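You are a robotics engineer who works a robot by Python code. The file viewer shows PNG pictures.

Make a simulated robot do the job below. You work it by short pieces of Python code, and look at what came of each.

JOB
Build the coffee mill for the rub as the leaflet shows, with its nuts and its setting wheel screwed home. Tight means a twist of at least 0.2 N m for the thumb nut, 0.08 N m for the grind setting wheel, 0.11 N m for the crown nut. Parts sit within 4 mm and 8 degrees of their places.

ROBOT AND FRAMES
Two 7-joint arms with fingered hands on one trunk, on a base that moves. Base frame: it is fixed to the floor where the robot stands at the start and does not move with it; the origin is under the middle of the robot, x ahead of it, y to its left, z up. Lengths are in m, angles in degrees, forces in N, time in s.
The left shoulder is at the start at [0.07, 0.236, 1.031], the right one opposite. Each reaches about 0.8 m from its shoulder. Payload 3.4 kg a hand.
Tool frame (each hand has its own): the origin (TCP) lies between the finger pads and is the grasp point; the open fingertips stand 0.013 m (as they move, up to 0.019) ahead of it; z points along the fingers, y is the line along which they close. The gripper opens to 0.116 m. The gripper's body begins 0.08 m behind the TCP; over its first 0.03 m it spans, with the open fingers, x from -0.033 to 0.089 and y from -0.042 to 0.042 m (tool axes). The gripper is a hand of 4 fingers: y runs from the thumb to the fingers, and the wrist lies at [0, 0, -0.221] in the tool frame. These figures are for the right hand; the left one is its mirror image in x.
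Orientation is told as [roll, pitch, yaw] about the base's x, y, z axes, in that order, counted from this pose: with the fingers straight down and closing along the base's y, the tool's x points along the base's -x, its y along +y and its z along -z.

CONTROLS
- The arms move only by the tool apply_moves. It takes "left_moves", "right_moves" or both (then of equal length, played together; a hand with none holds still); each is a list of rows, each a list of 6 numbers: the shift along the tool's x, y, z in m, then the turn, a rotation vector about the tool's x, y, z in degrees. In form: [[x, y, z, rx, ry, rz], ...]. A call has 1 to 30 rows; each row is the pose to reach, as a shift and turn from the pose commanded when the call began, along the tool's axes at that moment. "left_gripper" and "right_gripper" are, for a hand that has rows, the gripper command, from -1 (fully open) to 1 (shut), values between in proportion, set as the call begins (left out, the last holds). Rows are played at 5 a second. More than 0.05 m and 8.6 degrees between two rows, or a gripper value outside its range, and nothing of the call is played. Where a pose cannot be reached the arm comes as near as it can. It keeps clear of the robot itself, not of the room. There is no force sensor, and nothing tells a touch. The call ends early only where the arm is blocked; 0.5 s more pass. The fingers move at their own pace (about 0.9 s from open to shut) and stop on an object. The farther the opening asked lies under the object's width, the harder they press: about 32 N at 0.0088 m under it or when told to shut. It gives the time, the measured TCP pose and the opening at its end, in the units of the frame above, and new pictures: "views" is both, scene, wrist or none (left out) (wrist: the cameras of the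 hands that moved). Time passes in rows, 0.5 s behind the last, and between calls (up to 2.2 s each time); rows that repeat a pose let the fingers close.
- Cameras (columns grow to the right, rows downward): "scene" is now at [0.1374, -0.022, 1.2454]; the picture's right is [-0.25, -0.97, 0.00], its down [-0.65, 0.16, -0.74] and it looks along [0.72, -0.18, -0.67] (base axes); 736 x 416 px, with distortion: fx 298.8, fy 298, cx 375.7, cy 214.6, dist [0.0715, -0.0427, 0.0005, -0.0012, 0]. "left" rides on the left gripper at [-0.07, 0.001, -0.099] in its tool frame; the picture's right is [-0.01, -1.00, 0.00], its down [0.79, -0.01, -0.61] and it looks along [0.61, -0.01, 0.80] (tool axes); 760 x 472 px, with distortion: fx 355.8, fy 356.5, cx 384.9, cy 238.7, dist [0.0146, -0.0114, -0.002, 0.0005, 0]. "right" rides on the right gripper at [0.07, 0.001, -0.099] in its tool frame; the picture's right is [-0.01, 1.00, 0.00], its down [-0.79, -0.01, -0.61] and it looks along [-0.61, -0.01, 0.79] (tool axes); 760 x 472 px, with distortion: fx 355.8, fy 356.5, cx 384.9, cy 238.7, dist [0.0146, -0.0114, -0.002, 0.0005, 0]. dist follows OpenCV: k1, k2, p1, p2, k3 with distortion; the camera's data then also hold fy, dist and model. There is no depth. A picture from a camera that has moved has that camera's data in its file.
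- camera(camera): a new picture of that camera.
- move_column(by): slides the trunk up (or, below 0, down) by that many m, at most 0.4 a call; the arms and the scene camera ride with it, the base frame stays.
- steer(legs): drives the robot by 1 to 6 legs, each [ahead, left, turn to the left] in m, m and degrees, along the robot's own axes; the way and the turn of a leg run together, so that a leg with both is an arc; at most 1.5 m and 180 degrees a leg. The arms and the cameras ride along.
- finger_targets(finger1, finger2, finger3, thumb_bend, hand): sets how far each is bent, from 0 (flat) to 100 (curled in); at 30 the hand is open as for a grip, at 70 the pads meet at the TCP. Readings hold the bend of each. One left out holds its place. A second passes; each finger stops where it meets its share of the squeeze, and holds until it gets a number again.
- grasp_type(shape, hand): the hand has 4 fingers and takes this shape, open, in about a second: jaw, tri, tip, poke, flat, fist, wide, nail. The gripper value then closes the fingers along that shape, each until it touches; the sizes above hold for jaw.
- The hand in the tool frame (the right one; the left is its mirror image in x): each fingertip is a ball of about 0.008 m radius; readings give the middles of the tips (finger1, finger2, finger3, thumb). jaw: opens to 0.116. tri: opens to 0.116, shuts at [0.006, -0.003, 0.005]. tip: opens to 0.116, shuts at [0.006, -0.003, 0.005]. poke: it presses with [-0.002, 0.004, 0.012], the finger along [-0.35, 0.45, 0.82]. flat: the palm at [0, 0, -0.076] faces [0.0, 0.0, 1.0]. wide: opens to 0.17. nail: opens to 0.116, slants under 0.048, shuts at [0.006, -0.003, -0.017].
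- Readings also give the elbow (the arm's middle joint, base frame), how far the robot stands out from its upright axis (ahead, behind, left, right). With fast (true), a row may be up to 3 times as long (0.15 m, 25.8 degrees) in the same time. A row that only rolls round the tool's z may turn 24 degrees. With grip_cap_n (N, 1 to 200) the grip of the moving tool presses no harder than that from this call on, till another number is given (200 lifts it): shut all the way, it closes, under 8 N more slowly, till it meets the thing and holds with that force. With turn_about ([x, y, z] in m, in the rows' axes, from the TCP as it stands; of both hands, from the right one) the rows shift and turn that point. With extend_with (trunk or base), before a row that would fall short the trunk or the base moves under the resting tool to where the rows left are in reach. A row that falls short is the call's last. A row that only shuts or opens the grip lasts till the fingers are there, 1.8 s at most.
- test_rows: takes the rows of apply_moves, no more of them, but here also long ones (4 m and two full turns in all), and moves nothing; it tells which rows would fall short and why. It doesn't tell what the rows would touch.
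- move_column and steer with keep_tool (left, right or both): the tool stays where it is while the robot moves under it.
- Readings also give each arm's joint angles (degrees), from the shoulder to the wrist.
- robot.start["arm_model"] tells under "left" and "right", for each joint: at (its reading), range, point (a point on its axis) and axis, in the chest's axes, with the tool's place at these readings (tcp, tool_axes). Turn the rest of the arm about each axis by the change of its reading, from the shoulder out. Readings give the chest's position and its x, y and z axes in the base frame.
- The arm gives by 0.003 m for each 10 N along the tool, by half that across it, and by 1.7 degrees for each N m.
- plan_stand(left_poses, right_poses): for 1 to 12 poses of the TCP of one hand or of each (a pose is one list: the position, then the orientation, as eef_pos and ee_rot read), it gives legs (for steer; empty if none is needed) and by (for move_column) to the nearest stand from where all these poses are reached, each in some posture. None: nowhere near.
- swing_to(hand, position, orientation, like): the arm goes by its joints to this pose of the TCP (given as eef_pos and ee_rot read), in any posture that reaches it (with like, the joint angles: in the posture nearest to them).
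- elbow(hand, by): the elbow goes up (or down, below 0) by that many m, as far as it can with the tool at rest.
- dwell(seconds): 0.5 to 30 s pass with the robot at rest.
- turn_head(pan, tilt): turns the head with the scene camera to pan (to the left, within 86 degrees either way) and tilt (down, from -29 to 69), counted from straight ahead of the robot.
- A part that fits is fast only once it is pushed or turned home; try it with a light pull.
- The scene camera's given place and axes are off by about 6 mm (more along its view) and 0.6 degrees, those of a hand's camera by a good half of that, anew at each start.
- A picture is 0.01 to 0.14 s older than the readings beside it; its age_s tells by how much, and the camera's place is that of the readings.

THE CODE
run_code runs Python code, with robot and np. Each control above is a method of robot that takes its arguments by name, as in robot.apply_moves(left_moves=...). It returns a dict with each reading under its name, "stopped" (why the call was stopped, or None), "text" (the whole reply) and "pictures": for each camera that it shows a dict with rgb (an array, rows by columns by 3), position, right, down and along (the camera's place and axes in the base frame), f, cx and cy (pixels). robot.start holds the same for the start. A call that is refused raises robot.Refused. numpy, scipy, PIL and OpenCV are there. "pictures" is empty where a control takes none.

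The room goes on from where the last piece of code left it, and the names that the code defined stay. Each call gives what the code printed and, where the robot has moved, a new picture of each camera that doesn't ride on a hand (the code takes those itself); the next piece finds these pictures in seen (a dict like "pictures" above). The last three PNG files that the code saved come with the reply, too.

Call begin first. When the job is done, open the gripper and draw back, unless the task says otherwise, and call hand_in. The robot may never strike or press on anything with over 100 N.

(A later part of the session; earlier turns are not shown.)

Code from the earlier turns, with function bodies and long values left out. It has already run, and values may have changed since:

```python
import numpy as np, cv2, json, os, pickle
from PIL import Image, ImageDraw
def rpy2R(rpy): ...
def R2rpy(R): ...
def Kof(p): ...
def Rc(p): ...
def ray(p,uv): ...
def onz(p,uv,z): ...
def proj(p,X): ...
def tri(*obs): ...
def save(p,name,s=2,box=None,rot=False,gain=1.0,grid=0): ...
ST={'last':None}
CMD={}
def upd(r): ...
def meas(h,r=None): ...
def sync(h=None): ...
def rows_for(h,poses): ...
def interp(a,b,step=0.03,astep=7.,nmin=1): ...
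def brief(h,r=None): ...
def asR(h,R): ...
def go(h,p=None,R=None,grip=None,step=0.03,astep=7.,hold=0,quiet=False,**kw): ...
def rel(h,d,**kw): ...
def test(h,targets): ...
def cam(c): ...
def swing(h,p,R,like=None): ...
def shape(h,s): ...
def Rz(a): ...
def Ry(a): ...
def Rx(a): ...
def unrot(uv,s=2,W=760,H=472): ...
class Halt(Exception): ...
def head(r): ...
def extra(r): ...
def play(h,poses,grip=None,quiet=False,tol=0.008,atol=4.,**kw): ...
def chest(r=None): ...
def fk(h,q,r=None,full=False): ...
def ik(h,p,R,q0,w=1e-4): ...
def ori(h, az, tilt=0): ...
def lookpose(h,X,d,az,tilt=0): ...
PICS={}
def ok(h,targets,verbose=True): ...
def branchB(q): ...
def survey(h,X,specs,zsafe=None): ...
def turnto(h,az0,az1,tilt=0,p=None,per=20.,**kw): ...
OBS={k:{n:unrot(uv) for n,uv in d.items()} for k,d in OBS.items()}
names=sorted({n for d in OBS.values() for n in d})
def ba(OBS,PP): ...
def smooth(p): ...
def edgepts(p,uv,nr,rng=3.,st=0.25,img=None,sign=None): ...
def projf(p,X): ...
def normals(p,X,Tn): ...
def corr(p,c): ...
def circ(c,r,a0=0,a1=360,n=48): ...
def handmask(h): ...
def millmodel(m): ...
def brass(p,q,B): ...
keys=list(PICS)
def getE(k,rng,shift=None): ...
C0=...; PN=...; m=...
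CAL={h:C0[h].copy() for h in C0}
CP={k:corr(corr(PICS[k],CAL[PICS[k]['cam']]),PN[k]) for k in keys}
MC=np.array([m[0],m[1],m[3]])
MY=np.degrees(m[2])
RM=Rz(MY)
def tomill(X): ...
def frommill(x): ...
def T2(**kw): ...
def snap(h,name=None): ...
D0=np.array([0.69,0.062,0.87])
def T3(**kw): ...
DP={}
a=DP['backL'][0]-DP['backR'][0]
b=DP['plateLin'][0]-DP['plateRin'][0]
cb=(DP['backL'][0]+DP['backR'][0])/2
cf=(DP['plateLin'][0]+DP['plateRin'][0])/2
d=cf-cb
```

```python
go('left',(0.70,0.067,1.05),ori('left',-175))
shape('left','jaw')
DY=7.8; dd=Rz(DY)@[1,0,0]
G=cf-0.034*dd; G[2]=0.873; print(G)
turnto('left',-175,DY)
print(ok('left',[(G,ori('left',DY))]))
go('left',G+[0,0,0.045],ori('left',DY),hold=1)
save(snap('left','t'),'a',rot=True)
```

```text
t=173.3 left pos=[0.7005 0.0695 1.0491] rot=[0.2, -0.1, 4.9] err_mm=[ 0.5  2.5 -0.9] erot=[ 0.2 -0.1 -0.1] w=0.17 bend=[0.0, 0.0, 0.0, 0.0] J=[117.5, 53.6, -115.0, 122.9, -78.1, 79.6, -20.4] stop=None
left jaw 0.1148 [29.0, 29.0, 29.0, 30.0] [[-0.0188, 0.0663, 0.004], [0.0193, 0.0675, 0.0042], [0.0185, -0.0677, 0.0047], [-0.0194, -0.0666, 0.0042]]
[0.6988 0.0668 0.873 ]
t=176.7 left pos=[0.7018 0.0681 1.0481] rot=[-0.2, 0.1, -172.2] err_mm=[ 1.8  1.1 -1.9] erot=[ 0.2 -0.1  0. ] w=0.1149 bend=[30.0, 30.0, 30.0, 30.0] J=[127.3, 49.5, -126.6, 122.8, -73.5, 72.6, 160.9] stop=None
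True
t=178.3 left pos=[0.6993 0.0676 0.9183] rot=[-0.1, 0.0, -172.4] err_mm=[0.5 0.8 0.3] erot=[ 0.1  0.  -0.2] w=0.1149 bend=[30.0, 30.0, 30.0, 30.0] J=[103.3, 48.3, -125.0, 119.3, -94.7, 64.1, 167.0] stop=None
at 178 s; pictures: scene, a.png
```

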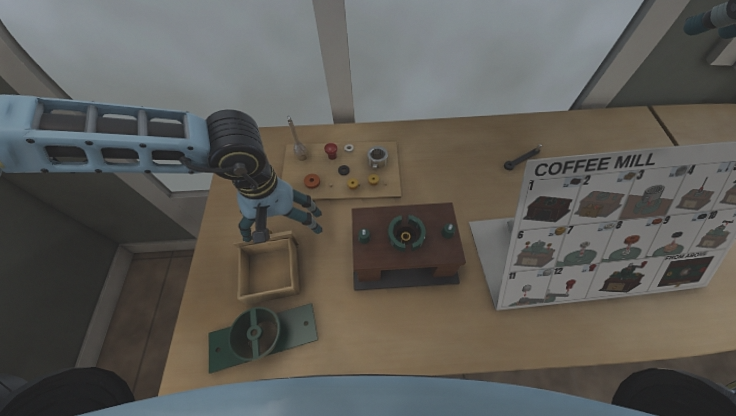

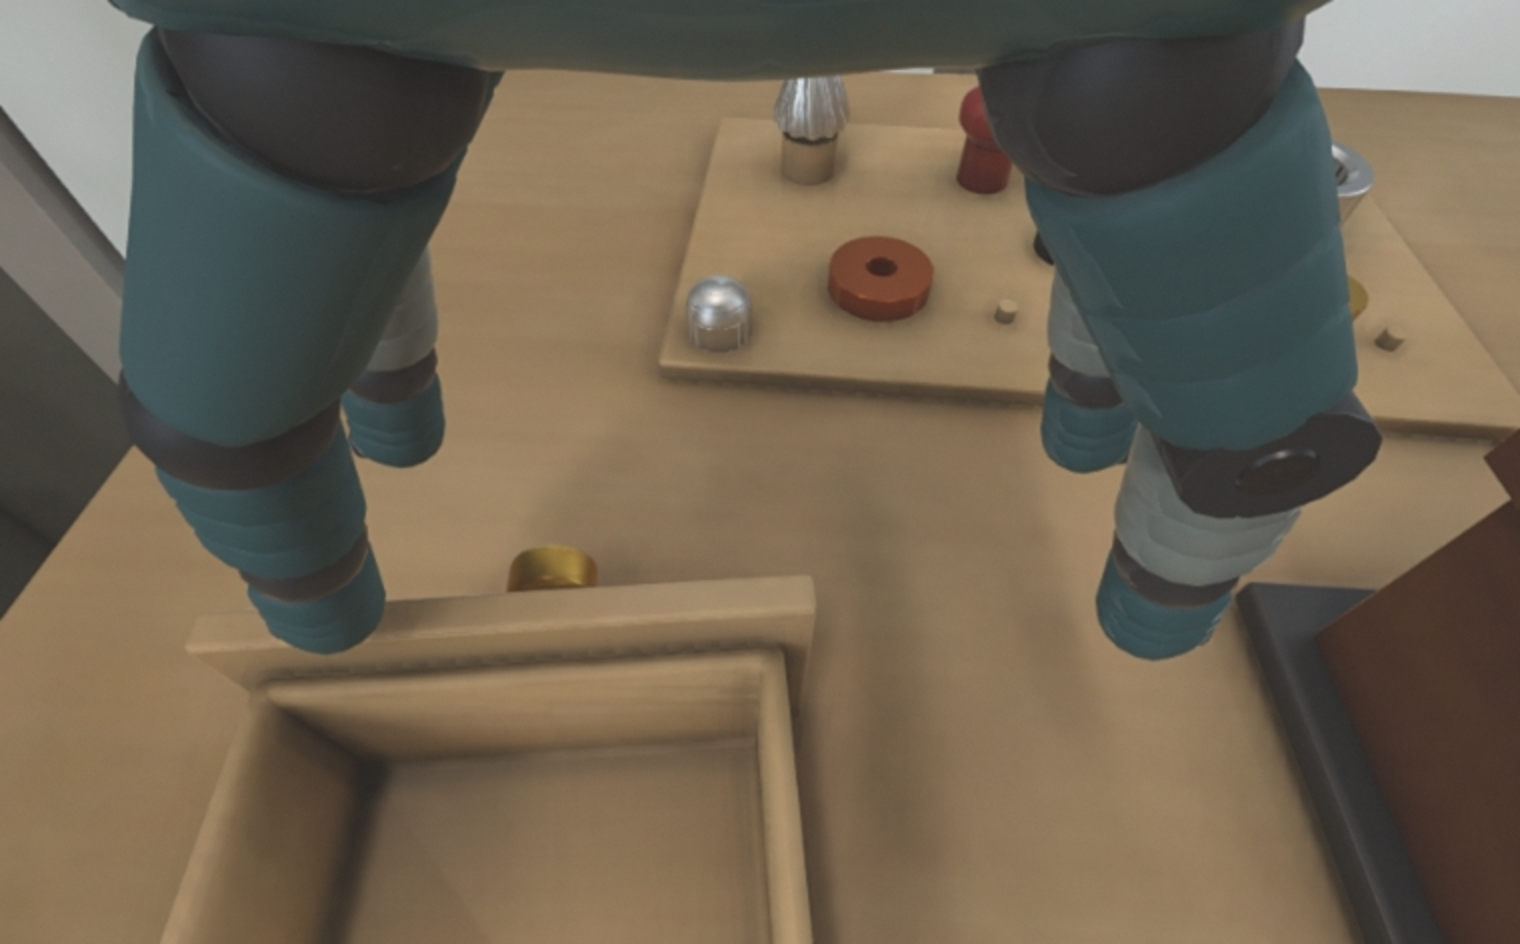

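```python
go('left',G+[0,0,0.13],ori('left',DY))
shape('left','wide')
D0=np.array([0.64,0.095,0.87])
survey('left',D0,[('d0',-20,20,0.27),('d1',-90,10,0.28),('d2',-175,10,0.28)])
for k in ['d0','d1','d2']: save(CP[k],k,rot=True,gain=1.1)
```

```text
t=179.5 left pos=[0.7003 0.0697 1.0016] rot=[-0.1, 0.1, -172.4] err_mm=[ 1.5  2.9 -1.4] erot=[ 0.1 -0.1 -0.2] w=0.1149 bend=[30.0, 30.0, 30.0, 30.0] J=[112.2, 53.1, -118.3, 123.1, -84.5, 74.5, 163.6] stop=None
left wide 0.1687 [0.0, 0.0, 0.0, 5.0] [[-0.0185, 0.0935, -0.0128], [0.019, 0.0927, -0.0126], [0.0188, -0.0932, -0.0127], [-0.0188, -0.0925, -0.0122]]
t=181.9 left pos=[0.5931 0.1138 1.0095] rot=[0.0, -19.9, 160.3] err_mm=[ 0.6  3.3 -0.3] erot=[-0.  -0.1  0.3] w=0.1688 bend=[0.0, 0.0, 0.0, 4.0] J=[112.3, 61.4, -119.8, 132.2, -74.2, 89.1, 136.2] stop=None
t=184.7 left pos=[0.6389 0.1757 1.006 ] rot=[-0.1, -10.5, 89.9] err_mm=[ 0.7  2.7 -1.8] erot=[ 0.5 -0.1 -0.1] w=0.1688 bend=[0.0, 0.0, 0.0, 4.0] J=[112.9, 76.4, -119.7, 138.2, -97.3, 90.1, 60.8] stop=None
t=188.1 left pos=[0.7189 0.1061 1.0054] rot=[0.2, -10.0, 4.9] err_mm=[ 1.3  2.5 -2.4] erot=[ 0.2  0.  -0.1] w=0.1688 bend=[0.0, 0.0, 0.0, 4.0] J=[112.6, 62.5, -119.1, 128.6, -97.3, 73.4, -19.4] stop=None
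at 188 s; pictures: scene, d0.png, d1.png, d2.png
```

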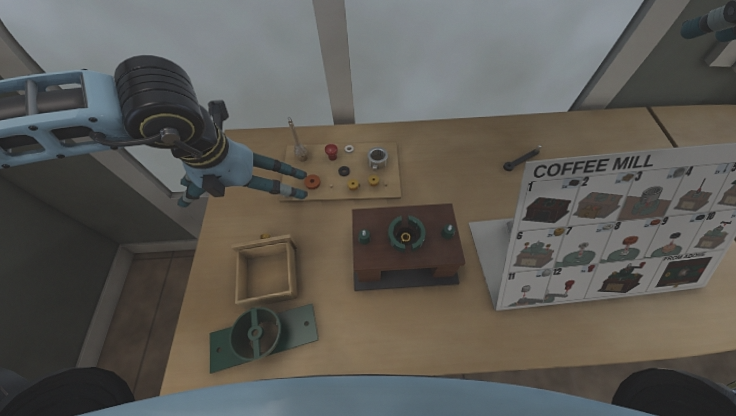

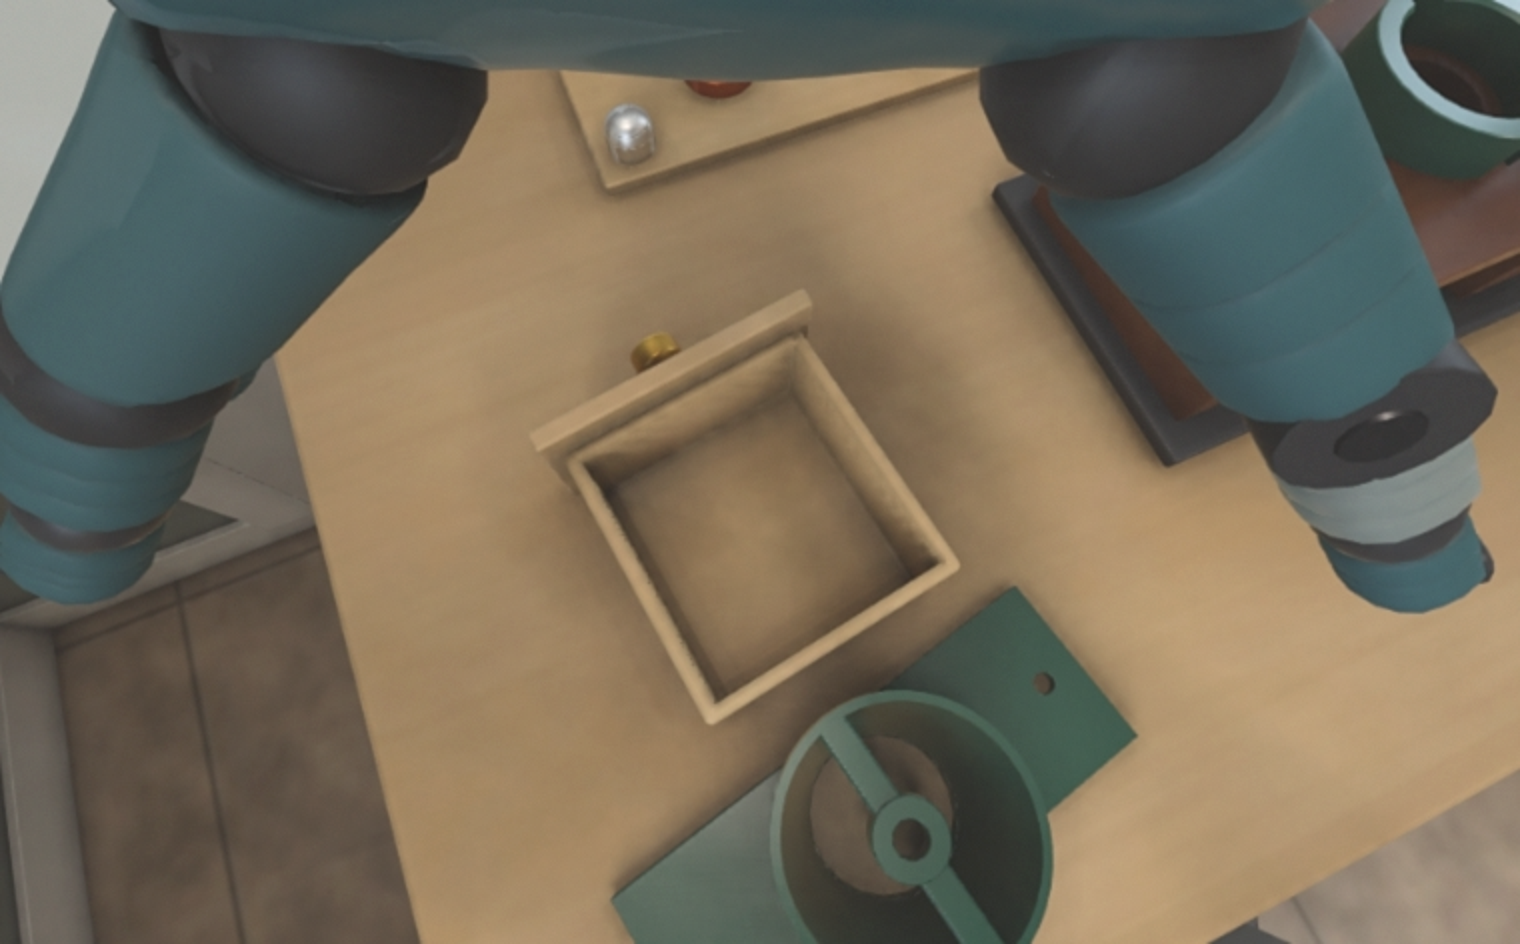

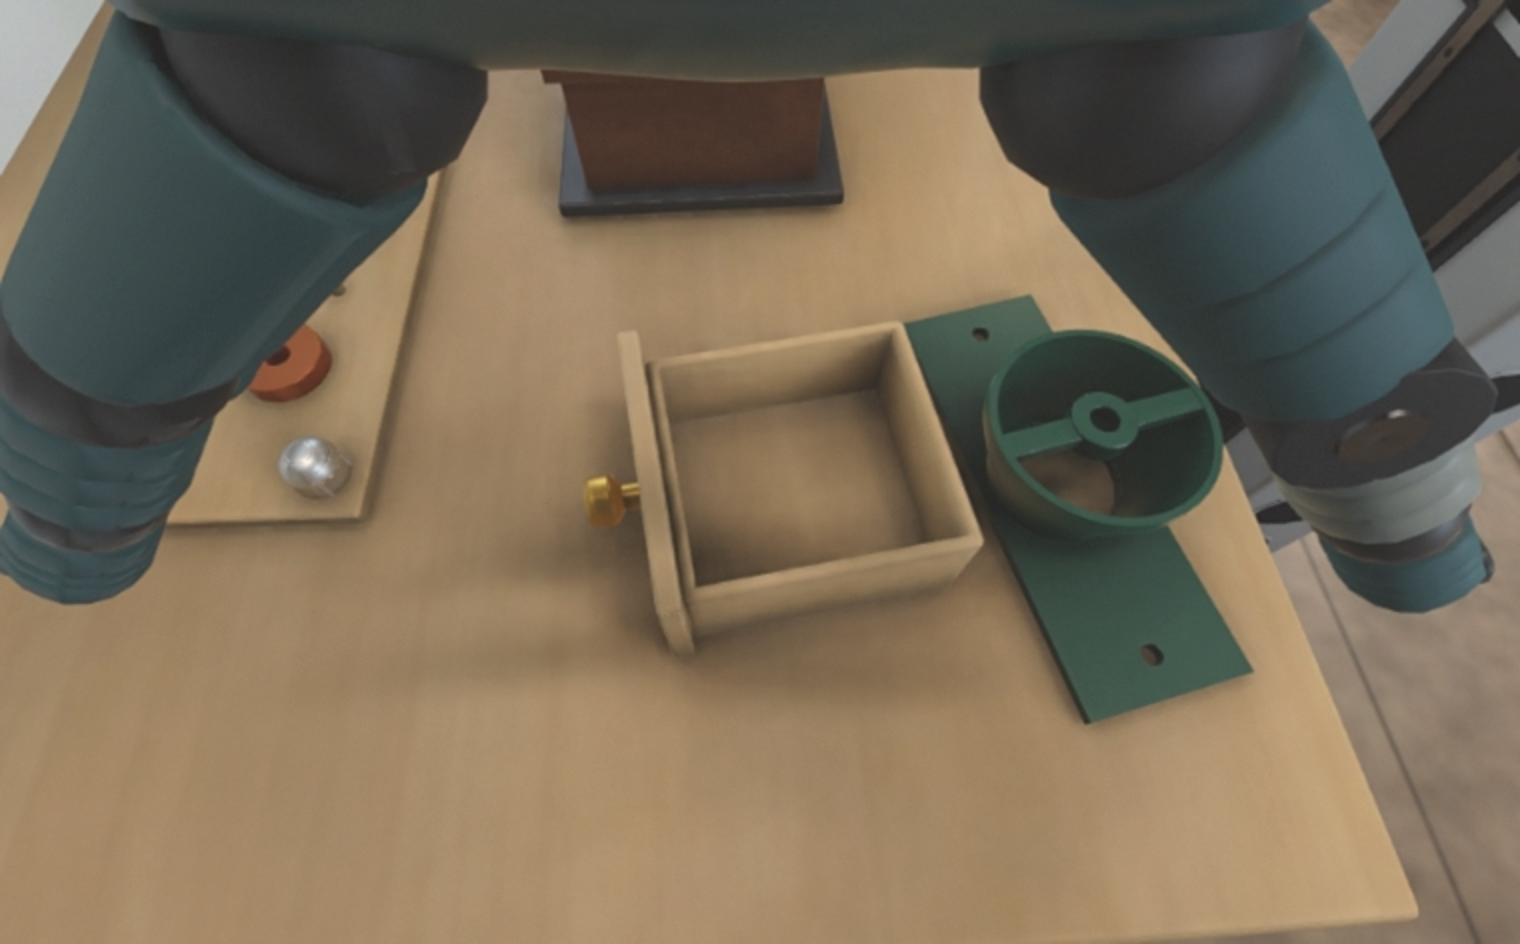

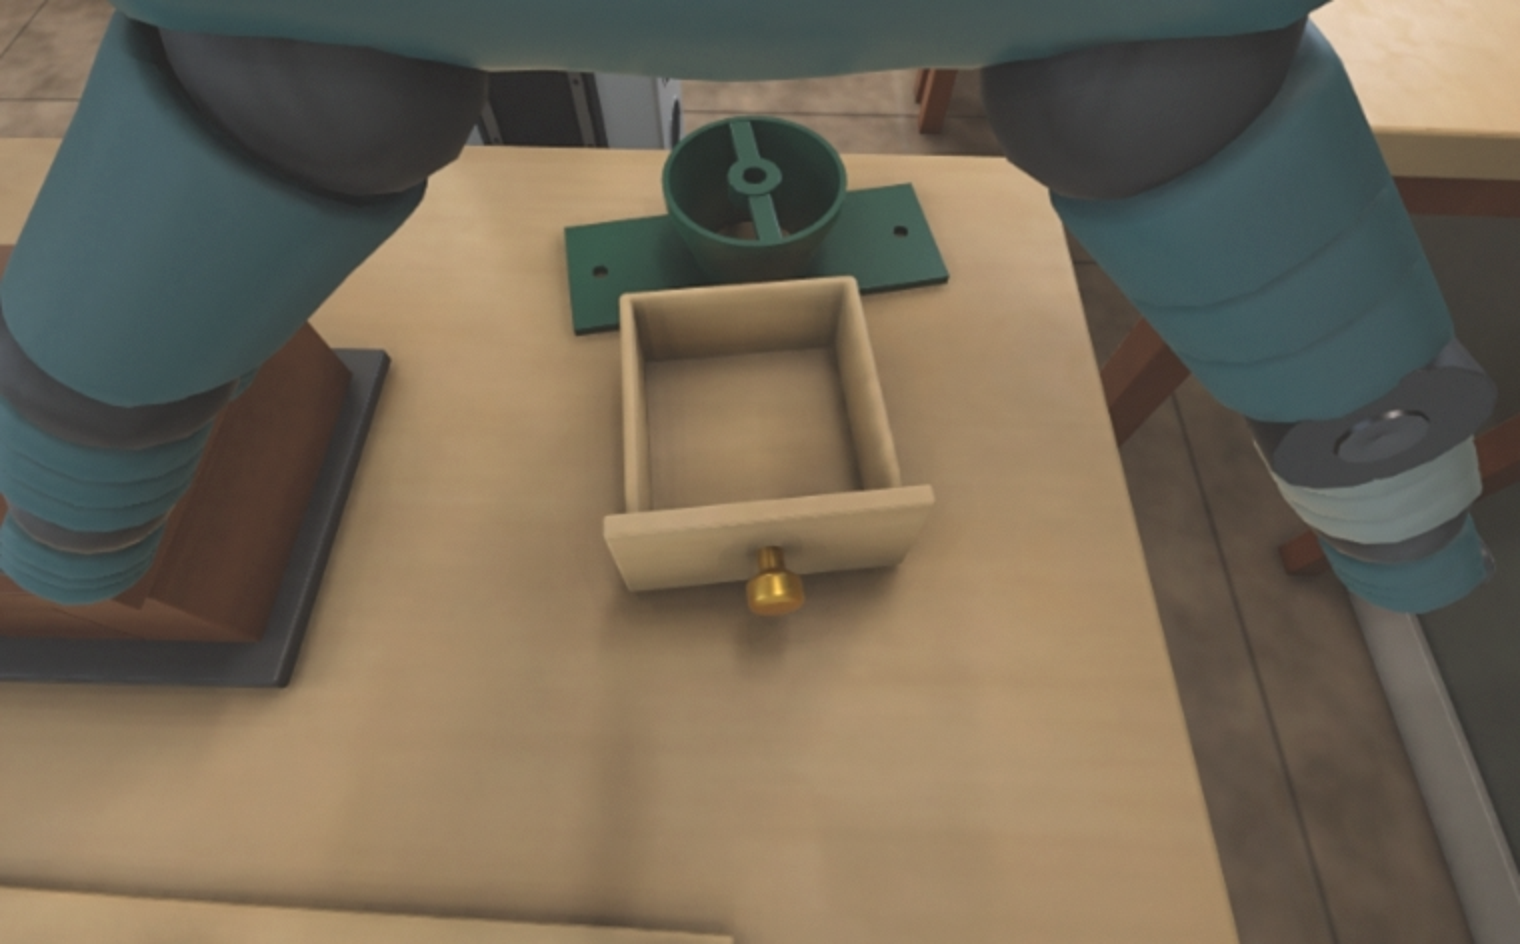

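```python
DP={}
DP['backR']=T3(d0=(960,565),d1=(902,322),d2=(620,295))
DP['backL']=T3(d0=(712,725),d1=(984,541),d2=(856,276))
DP['plateRout']=T3(d0=(804,289),d1=(618,333))
DP['plateRin']=T3(d0=(811,303),d1=(636,331),d2=(605,517))
DP['plateLout']=T3(d0=(530,435),d1=(660,614),d2=(934,500))
DP['plateLin']=T3(d0=(538,451),d1=(683,610),d2=(931,486))
DP['knob']=T3(d1=(600,502),d2=(775,595))
DP['holeR']=T3(d0=(1044,683),d1=(980,334),d2=(600,271))
DP['holeL']=T3(d1=(1152,655),d2=(901,231))
DP['hub']=T3(d0=(911,839),d1=(1104,419),d2=(754,175))
DP['rimA']=T3(d0=(829,725),d1=(1001,445),d2=(769,240))
for k,v_ in DP.items(): print(k,v_)
a=DP['backL'][0]-DP['backR'][0]; b=DP['plateLin'][0]-DP['plateRin'][0]
print(np.linalg.norm(a),np.degrees(np.arctan2(-a[0],a[1])),np.linalg.norm(b),np.degrees(np.arctan2(-b[0],b[1])))
cb=(DP['backL'][0]+DP['backR'][0])/2; cf=(DP['plateLin'][0]+DP['plateRin'][0])/2; d=cf-cb; print(cb,cf,np.linalg.norm(d[:2]),np.degrees(np.arctan2(d[1],d[0])))
DY=np.degrees(np.arctan2(d[1],d[0])); dd=Rz(DY)@[1,0,0]
# re-anchor the tracked command on the mean reading
CMD['left']=(CMD['left'][0]+np.array([0.0009,0.002,-0.0013]),CMD['left'][1])
G=cf-0.034*dd; G[2]=0.873; print(G)
go('left',G+[0,0,0.13],ori('left',-175))
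shape('left','jaw')
turnto('left',-175,DY)
print(ok('left',[(G,ori('left',DY))]))
go('left',G+[0,0,0.045],ori('left',DY),hold=1)
save(snap('left','t'),'a',rot=True)
```

```text
backR (array([0.5761, 0.039 , 0.8835]), 0.0005)
backL (array([0.5554, 0.1358, 0.8845]), 0.0013)
plateRout (array([0.6885, 0.056 , 0.8958]), 0.0006)
plateRin (array([0.6817, 0.0557, 0.8967]), 0.0006)
plateLout (array([0.6643, 0.1653, 0.8968]), 0.0007)
plateLin (array([0.658 , 0.1642, 0.8958]), 0.0004)
knob (array([0.6943, 0.1149, 0.8696]), 0.0002)
holeR (array([0.528 , 0.0133, 0.8427]), 0.0003)
holeL (array([0.4836, 0.1638, 0.8425]), 0.0002)
hub (array([0.506 , 0.0883, 0.8899]), 0.0004)
rimA (array([0.5441, 0.0992, 0.8886]), 0.0016)
0.09895984173946878 12.067151773176235 0.11108972448273978 12.303830745333128
[0.5657 0.0874 0.884 ] [0.6698 0.1099 0.8962] 0.10650824494040873 12.223299239112102
[0.6366 0.1027 0.873 ]
t=189.3 left pos=[0.6359 0.101  1.0005] rot=[0.2, 0.0, 4.9] err_mm=[-0.7 -1.7 -2.5] erot=[ 0.2  0.  -0.1] w=0.1688 bend=[0.0, 0.0, 0.0, 4.0] J=[113.5, 67.8, -120.4, 138.5, -90.7, 78.0, -16.7] stop=None
left jaw 0.116 [28.0, 28.0, 28.0, 28.0] [[-0.0189, 0.0672, 0.0043], [0.0189, 0.0677, 0.0037], [0.019, -0.0678, 0.004], [-0.0193, -0.067, 0.0053]]
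t=192.9 left pos=[0.6372 0.1026 1.0028] rot=[-0.2, 0.3, -167.7] err_mm=[ 0.6 -0.1 -0.2] erot=[ 0.3 -0.3  0.1] w=0.116 bend=[29.0, 29.0, 29.0, 28.0] J=[112.6, 68.3, -119.4, 138.5, -91.2, 78.5, 170.5] stop=None
True
t=194.1 left pos=[0.636  0.1038 0.9175] rot=[-0.2, 0.4, -167.8] err_mm=[-0.6  1.1 -0.5] erot=[ 0.3 -0.3 -0. ] w=0.116 bend=[29.0, 29.0, 29.0, 28.0] J=[99.3, 65.3, -122.7, 134.5, -105.2, 70.3, 173.0] stop=None
at 194 s; pictures: scene, a.png
```

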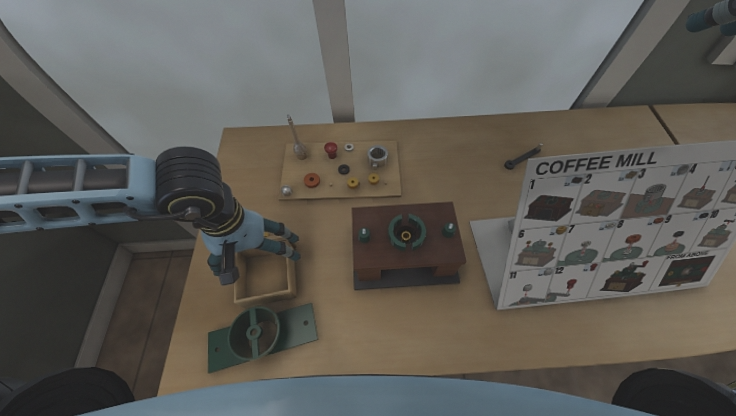

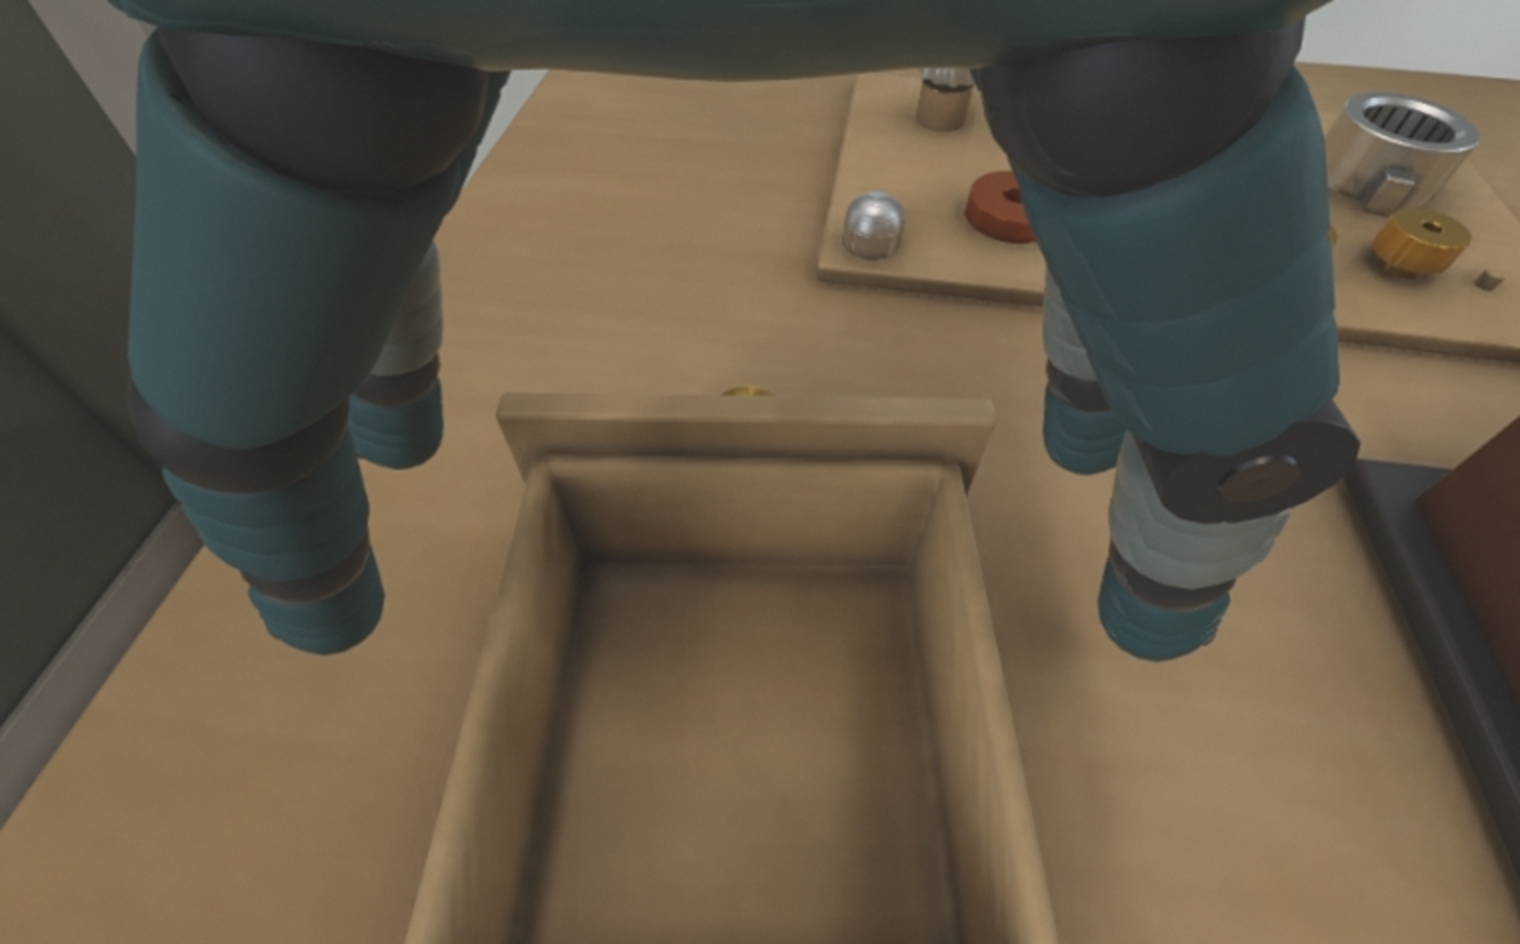

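```python
go('left',G,step=0.012)
go('left',grip=1,hold=5,grip_cap_n=15)
print(ST['last']['left_fingertips'])
p1=snap('left','t1')
go('left',G+[0,0,0.02],step=0.007)
go('left',G+[0,0,0.11],step=0.02,hold=1)
p2=snap('left','t2')
save(np.vstack([p1['rgb'],p2['rgb']]),'a',rot=True,s=1.3)
```

```text
t=196.1 left pos=[0.6366 0.1024 0.8722] rot=[-0.2, 0.4, -167.8] err_mm=[-0.  -0.3 -0.8] erot=[ 0.3 -0.3 -0. ] w=0.1153 bend=[29.0, 29.0, 29.0, 30.0] J=[82.1, 64.4, -112.7, 130.2, -113.4, 70.2, 172.9] stop=None
t=197.5 left pos=[0.6367 0.1022 0.8719] rot=[-0.2, 0.4, -167.8] err_mm=[ 0.1 -0.5 -1.1] erot=[ 0.3 -0.3 -0. ] w=0.0994 bend=[36.0, 36.0, 37.0, 37.0] J=[82.1, 64.4, -112.7, 130.2, -113.5, 70.2, 172.9] stop=None
[[-0.019, 0.0575, 0.0049], [0.0187, 0.0582, 0.0046], [0.0196, -0.0557, 0.0044], [-0.0195, -0.0556, 0.0051]]
t=198.6 left pos=[0.6371 0.1024 0.8915] rot=[-0.2, 0.4, -167.8] err_mm=[ 0.5 -0.3 -1.5] erot=[ 0.3 -0.3 -0. ] w=0.0994 bend=[36.0, 36.0, 37.0, 37.0] J=[84.1, 66.1, -110.8, 132.5, -110.7, 72.8, 172.2] stop=None
t=200.1 left pos=[0.6377 0.102  0.9834] rot=[-0.2, 0.4, -167.8] err_mm=[ 1.1 -0.7  0.4] erot=[ 0.3 -0.3 -0. ] w=0.0994 bend=[36.0, 36.0, 37.0, 37.0] J=[92.9, 70.3, -100.7, 138.3, -95.8, 84.0, 170.3] stop=None
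at 200 s; pictures: scene, a.png
```

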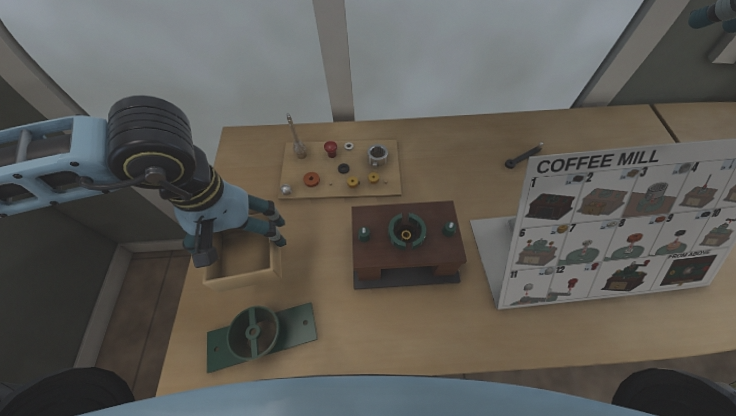

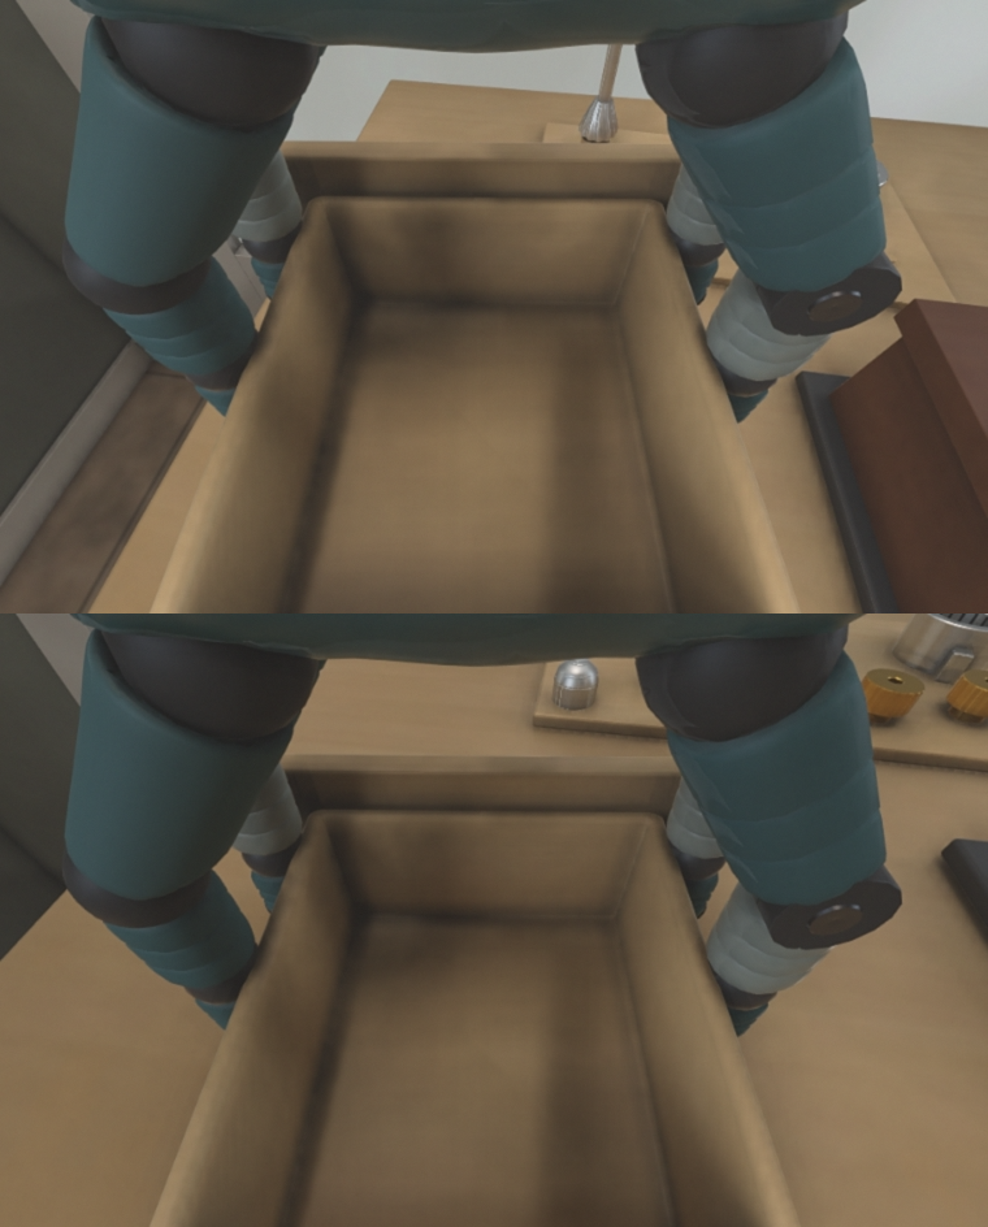

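```python
go('left',(0.66,0.08,1.04))
AZ=MY-180
turnto('left',DY,AZ,per=12)
def basemove(legs=None,by=None):
    # keep the tracked commands riding along with the chest
    c0,C0_=chest()
    if by: r=upd(robot.move_column(by=by))
    if legs: r=upd(robot.steer(legs=legs))
    print(r['robot x, y, heading'],r['stopped'],r['chest position'],extra(r)); sync(); return r
basemove([[-0.08,0,0]])
PRE=frommill([-0.1675,0,0]); PRE[2]=0.889
print(PRE, ok('left',[(PRE+[0,0,0.12],ori('left',AZ)),(PRE,ori('left',AZ)),(frommill([-0.095,0,-0.0385]),ori('left',AZ))]))
go('left',(0.52,-0.05,1.04),ori('left',AZ))
go('left',PRE+[0,0,0.10],ori('left',AZ))
go('left',PRE+[0,0,0.01],step=0.02)
go('left',PRE,step=0.01,hold=1)
save(snap('left','t'),'a',rot=True,s=1.3)
```

```text
t=201.3 left pos=[0.661  0.0808 1.0393] rot=[-0.2, 0.4, -167.8] err_mm=[ 1.   0.8 -0.7] erot=[ 0.3 -0.3 -0. ] w=0.0994 bend=[36.0, 36.0, 37.0, 37.0] J=[98.0, 63.3, -94.4, 133.1, -86.0, 89.7, 171.8] stop=None
t=205.0 left pos=[0.6604 0.0803 1.0397] rot=[0.2, -0.1, 4.5] err_mm=[ 0.4  0.3 -0.3] erot=[ 0.2 -0.1  0. ] w=0.0994 bend=[36.0, 36.0, 37.0, 37.0] J=[94.5, 63.2, -90.7, 132.7, -86.5, 91.1, -16.2] stop=None
[0.2295, -0.118, 0.0] None [0.2277, -0.1142, 1.2425] []
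[ 0.5062 -0.1837  0.889 ] True
t=208.7 left pos=[ 0.5187 -0.049   1.042 ] rot=[0.1, -0.1, 4.5] err_mm=[-1.3  1.   2. ] erot=[ 0.1 -0.1  0. ] w=0.0994 bend=[36.0, 36.0, 37.0, 37.0] J=[94.9, 35.1, -89.5, 134.1, -85.0, 89.7, 13.4] stop=None
t=210.3 left pos=[ 0.5033 -0.1825  0.9889] rot=[0.0, 0.0, 4.4] err_mm=[-2.9  1.2 -0.1] erot=[ 0.  -0.  -0.1] w=0.0994 bend=[36.0, 36.0, 37.0, 37.0] J=[89.3, 4.2, -95.1, 112.7, -92.7, 85.5, 23.0] stop=None
t=212.5 left pos=[ 0.5038 -0.1837  0.8982] rot=[-0.1, 0.0, 4.5] err_mm=[-2.4  0.  -0.8] erot=[-0.1 -0.   0. ] w=0.0989 bend=[36.0, 36.0, 37.0, 37.0] J=[81.6, 2.7, -106.1, 108.0, -103.5, 77.0, 22.4] stop=None
t=213.1 left pos=[ 0.5042 -0.1809  0.8889] rot=[-0.1, 0.0, 4.5] err_mm=[-2.   2.8 -0.1] erot=[-0.1 -0.   0. ] w=0.0989 bend=[36.0, 36.0, 37.0, 37.0] J=[80.8, 2.7, -107.2, 107.4, -104.6, 76.1, 22.3] stop=None
at 213 s; pictures: scene, a.png
```

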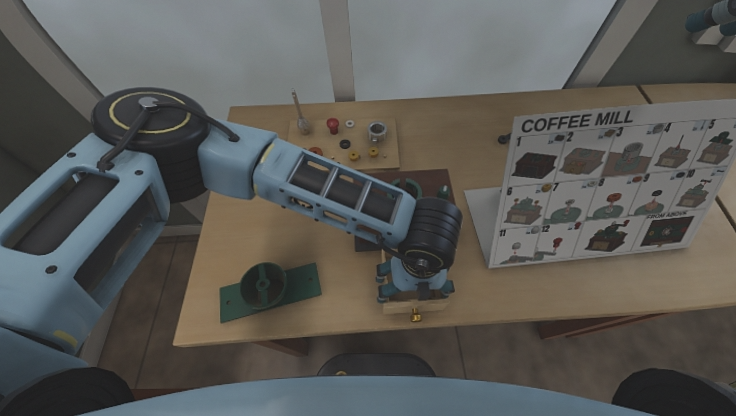

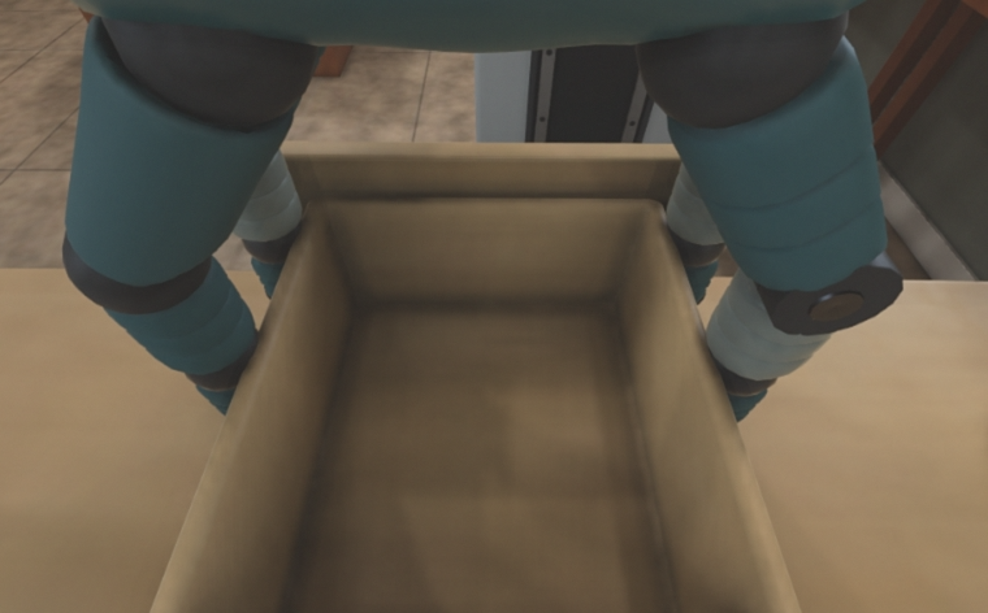

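```python
CMD['left']=(CMD['left'][0]+np.array([-0.002,0.0013,0]),CMD['left'][1])
def mz(x,y,z):
    X=frommill([x,y,0]); X[2]=z; return X
go('left',mz(-0.150,-0.001,0.889),step=0.008)
shape('right','jaw')
pp,Q=lookpose('right',(0.59,-0.21,0.88),0.33,55,-10); print(pp)
if ok('right',[(pp+[0,0,0.1],Q),(pp,Q)]):
    go('right',pp+[0,0,0.12],Q); go('right',pp,Q,hold=1)
p=snap('right','t')
def overlay(p,name,curves,s=3,box=None,rot=True,gain=1.2,pts=None):
    im=np.clip(p['rgb']*float(gain),0,255).astype(np.uint8); x0,y0=0,0
    if box: x0,y0=box[:2]; im=im[box[1]:box[3],box[0]:box[2]]
    im=cv2.resize(im,None,fx=s,fy=s,interpolation=cv2.INTER_CUBIC)
    cols=[(0,255,255),(255,0,255),(255,255,0),(0,255,0),(255,80,80)]
    for i,X in enumerate(curves):
        uv=(projf(p,np.array(X,float))-[x0,y0]+.5)*s-.5
        for a in uv: cv2.circle(im,(int(a[0]*16),int(a[1]*16)),18,cols[i%5],-1,cv2.LINE_AA,4)
    if rot: im=im[::-1,::-1]
    if name: Image.fromarray(im).save(name+'.png')
    return im
def seg(a,b,n=15): return np.linspace(np.array(a,float),np.array(b,float),n)
def boxat(p,X,r):
    uv=projf(p,X)[0]; x=int(np.clip(uv[0]-r,0,760-2*r)); y=int(np.clip(uv[1]-r,0,472-2*r)); return (x,y,x+2*r,y+2*r)
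op=np.vstack([seg(mz(-.063,-.052,.852),mz(-.063,-.052,.914)),seg(mz(-.063,.052,.852),mz(-.063,.052,.914)),seg(mz(-.063,-.052,.914),mz(-.063,.052,.914))])
dr=np.vstack([seg(mz(-.0775,-.0495,.856),mz(-.0775,-.0495,.901)),seg(mz(-.0775,-.0495,.901),mz(-.0775,.0495,.901)),seg(mz(-.0775,-.0495,.856),mz(-.18,-.0495,.856))])
overlay(p,'a',[op,dr],s=4,box=boxat(p,mz(-.08,-.02,.88),130))
```

```text
t=214.1 left pos=[ 0.5238 -0.1844  0.8899] rot=[-0.1, 0.1, 4.5] err_mm=[ 0.  -1.1  0.9] erot=[-0.1  0.1  0. ] w=0.0989 bend=[36.0, 36.0, 37.0, 37.0] J=[81.0, 3.0, -106.5, 104.0, -103.4, 75.8, 18.5] stop=None
right jaw 0.1154 [29.0, 29.0, 29.0, 30.0] [[0.0191, 0.0666, 0.0046], [-0.019, 0.0671, 0.0046], [-0.0183, -0.0675, 0.0038], [0.0178, -0.0672, 0.004]]
[ 0.4978 -0.3376  1.0164]
right hand would fall short: row 1, 2 (row 1: joint 4 at its end (1 is at the shoulder); short by 0.041 m and 8.0 degrees; the last pose is in reach with the trunk moved by 0.15 m; with extend_with the robot looks for a place from which the rows are in reach)
at 215 s; pictures: scene, a.png
```

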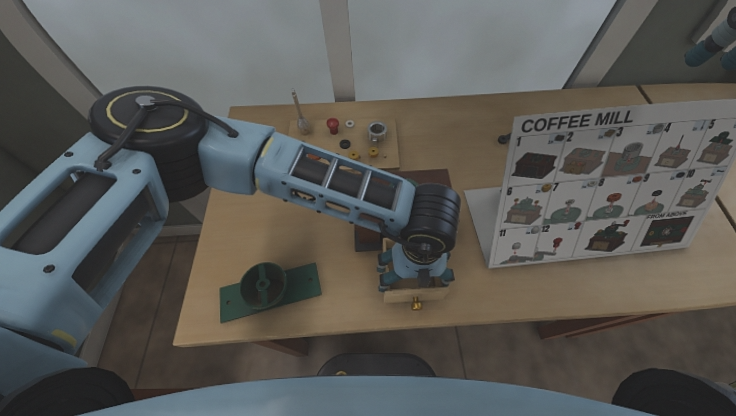

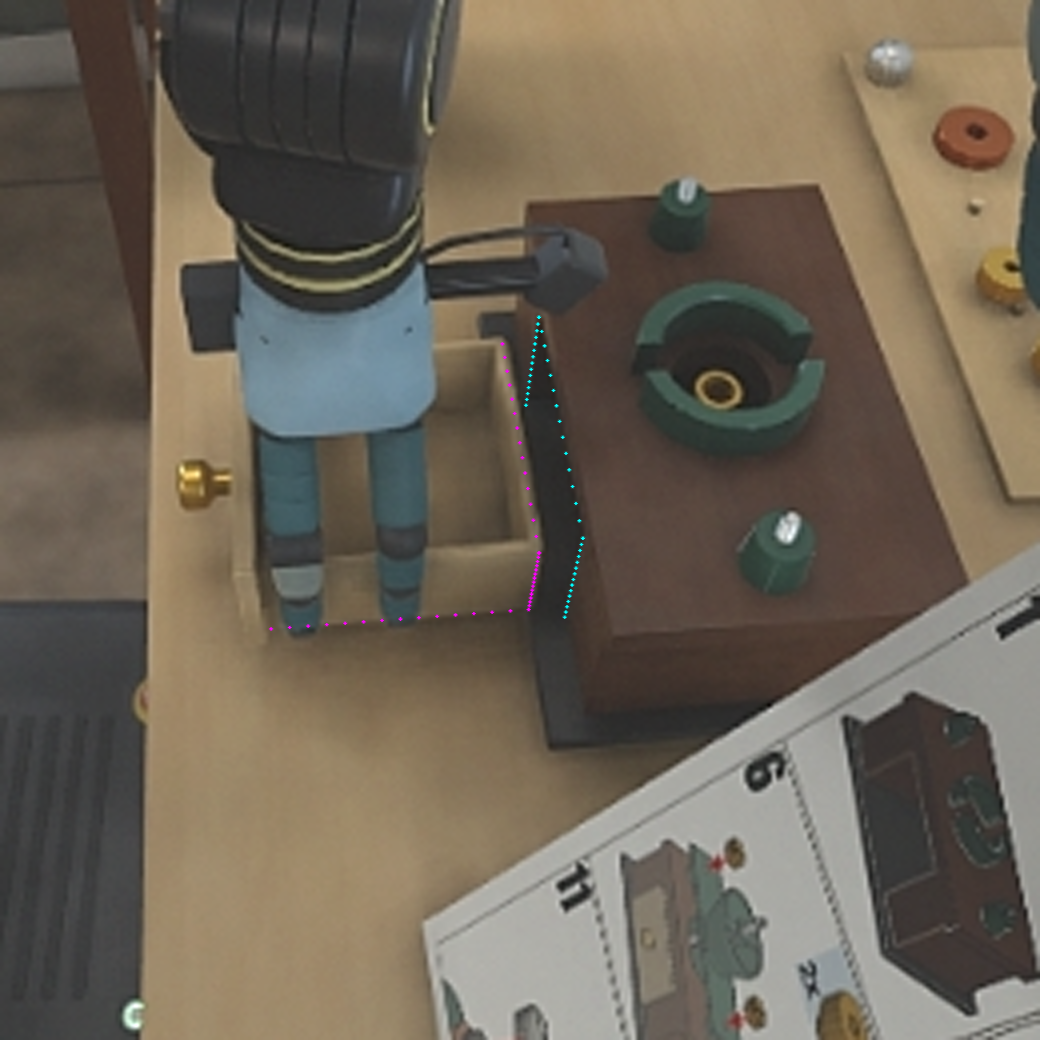

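```python
go('left',mz(-0.128,-0.001,0.888),step=0.005)
go('left',mz(-0.0955,-0.001,0.888),step=0.005,hold=1)
go('left',mz(-0.0955,-0.001,0.885),step=0.002,hold=1)
p=snap('right','t')
overlay(p,'a',[op],s=4,box=boxat(p,mz(-.08,-.02,.88),110))
```

```text
t=216.5 left pos=[ 0.5407 -0.1817  0.8891] rot=[-0.2, 0.0, 3.5] err_mm=[-5.  -0.1  1.1] erot=[-0.2 -0.  -1. ] w=0.0988 bend=[36.0, 36.0, 37.0, 37.0] J=[81.1, 3.8, -106.2, 101.2, -102.2, 75.3, 13.7] stop=None
t=218.4 left pos=[ 0.5785 -0.1811  0.89  ] rot=[-0.2, 0.0, 4.5] err_mm=[ 0.4 -2.   2. ] erot=[-0.2 -0.   0. ] w=0.0988 bend=[37.0, 36.0, 37.0, 37.0] J=[81.4, 4.4, -105.1, 95.3, -100.5, 75.0, 7.8] stop=None
t=219.3 left pos=[ 0.5803 -0.1801  0.8871] rot=[-0.2, -0.1, 4.4] err_mm=[ 2.2 -1.   2.1] erot=[-0.2 -0.1 -0.1] w=0.1003 bend=[37.0, 36.0, 37.0, 36.0] J=[81.1, 4.3, -105.4, 95.1, -100.9, 74.7, 7.9] stop=None
at 219 s; pictures: scene, a.png
```

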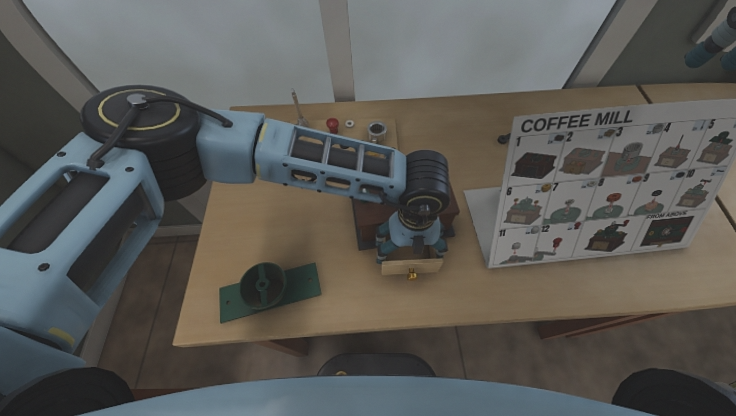

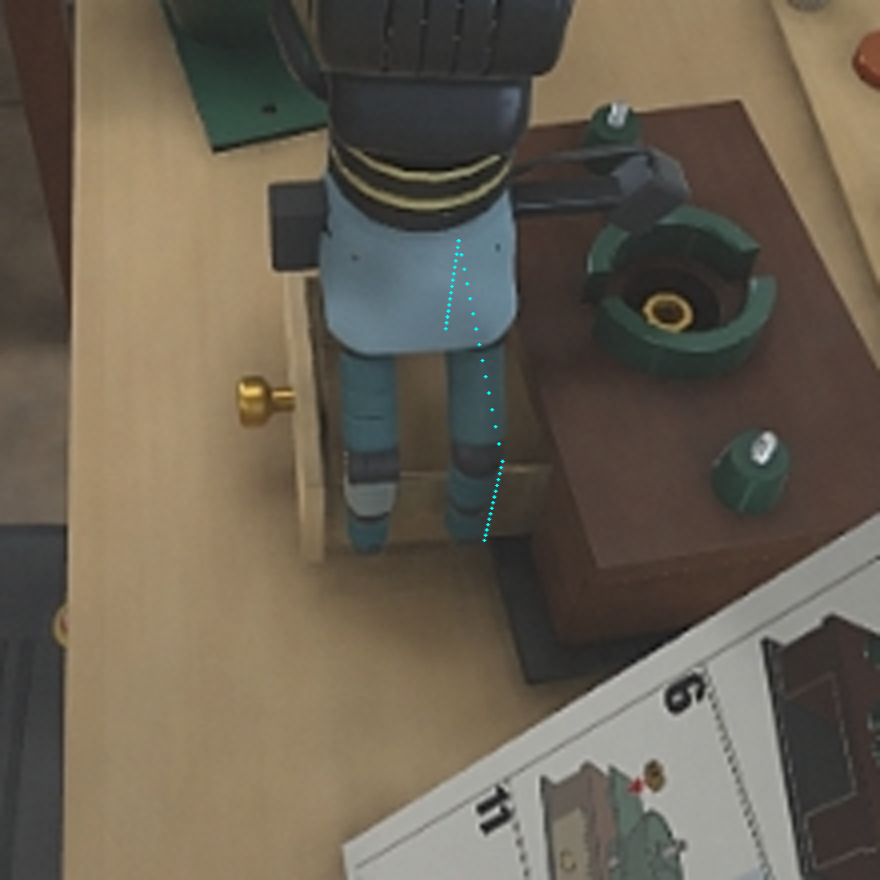

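```python
def fromcrop(uv,box,s,rot=True):
    W=(box[2]-box[0])*s; H=(box[3]-box[1])*s; x,y=uv
    if rot: x,y=W-1-x,H-1-y
    return np.array([(x+.5)/s-.5+box[0],(y+.5)/s-.5+box[1]])
bx=boxat(p,mz(-.08,-.02,.88),110)
for nme,uv,z in [('BL',(742,101),.9275),('FR',(597,568),.9275),('B',(667,313),.9235),('SL',(619,108),.9585),('SR',(766,439),.9585)]:
    print(nme,tomill(onz(p,fromcrop(uv,bx,4),z)))
save(p,'a',s=2,rot=True,gain=1.3)
q=snap('left'); save(q,'b',s=1.5,rot=True,gain=1.1)
```

```text
BL [0.0677 0.1076 0.    ]
FR [-0.0412 -0.103   0.    ]
B [ 0.0096  0.0021 -0.004 ]
SL [0.0017 0.0784 0.031 ]
SR [ 0.0163 -0.076   0.031 ]
at 219 s; pictures: a.png, b.png
```

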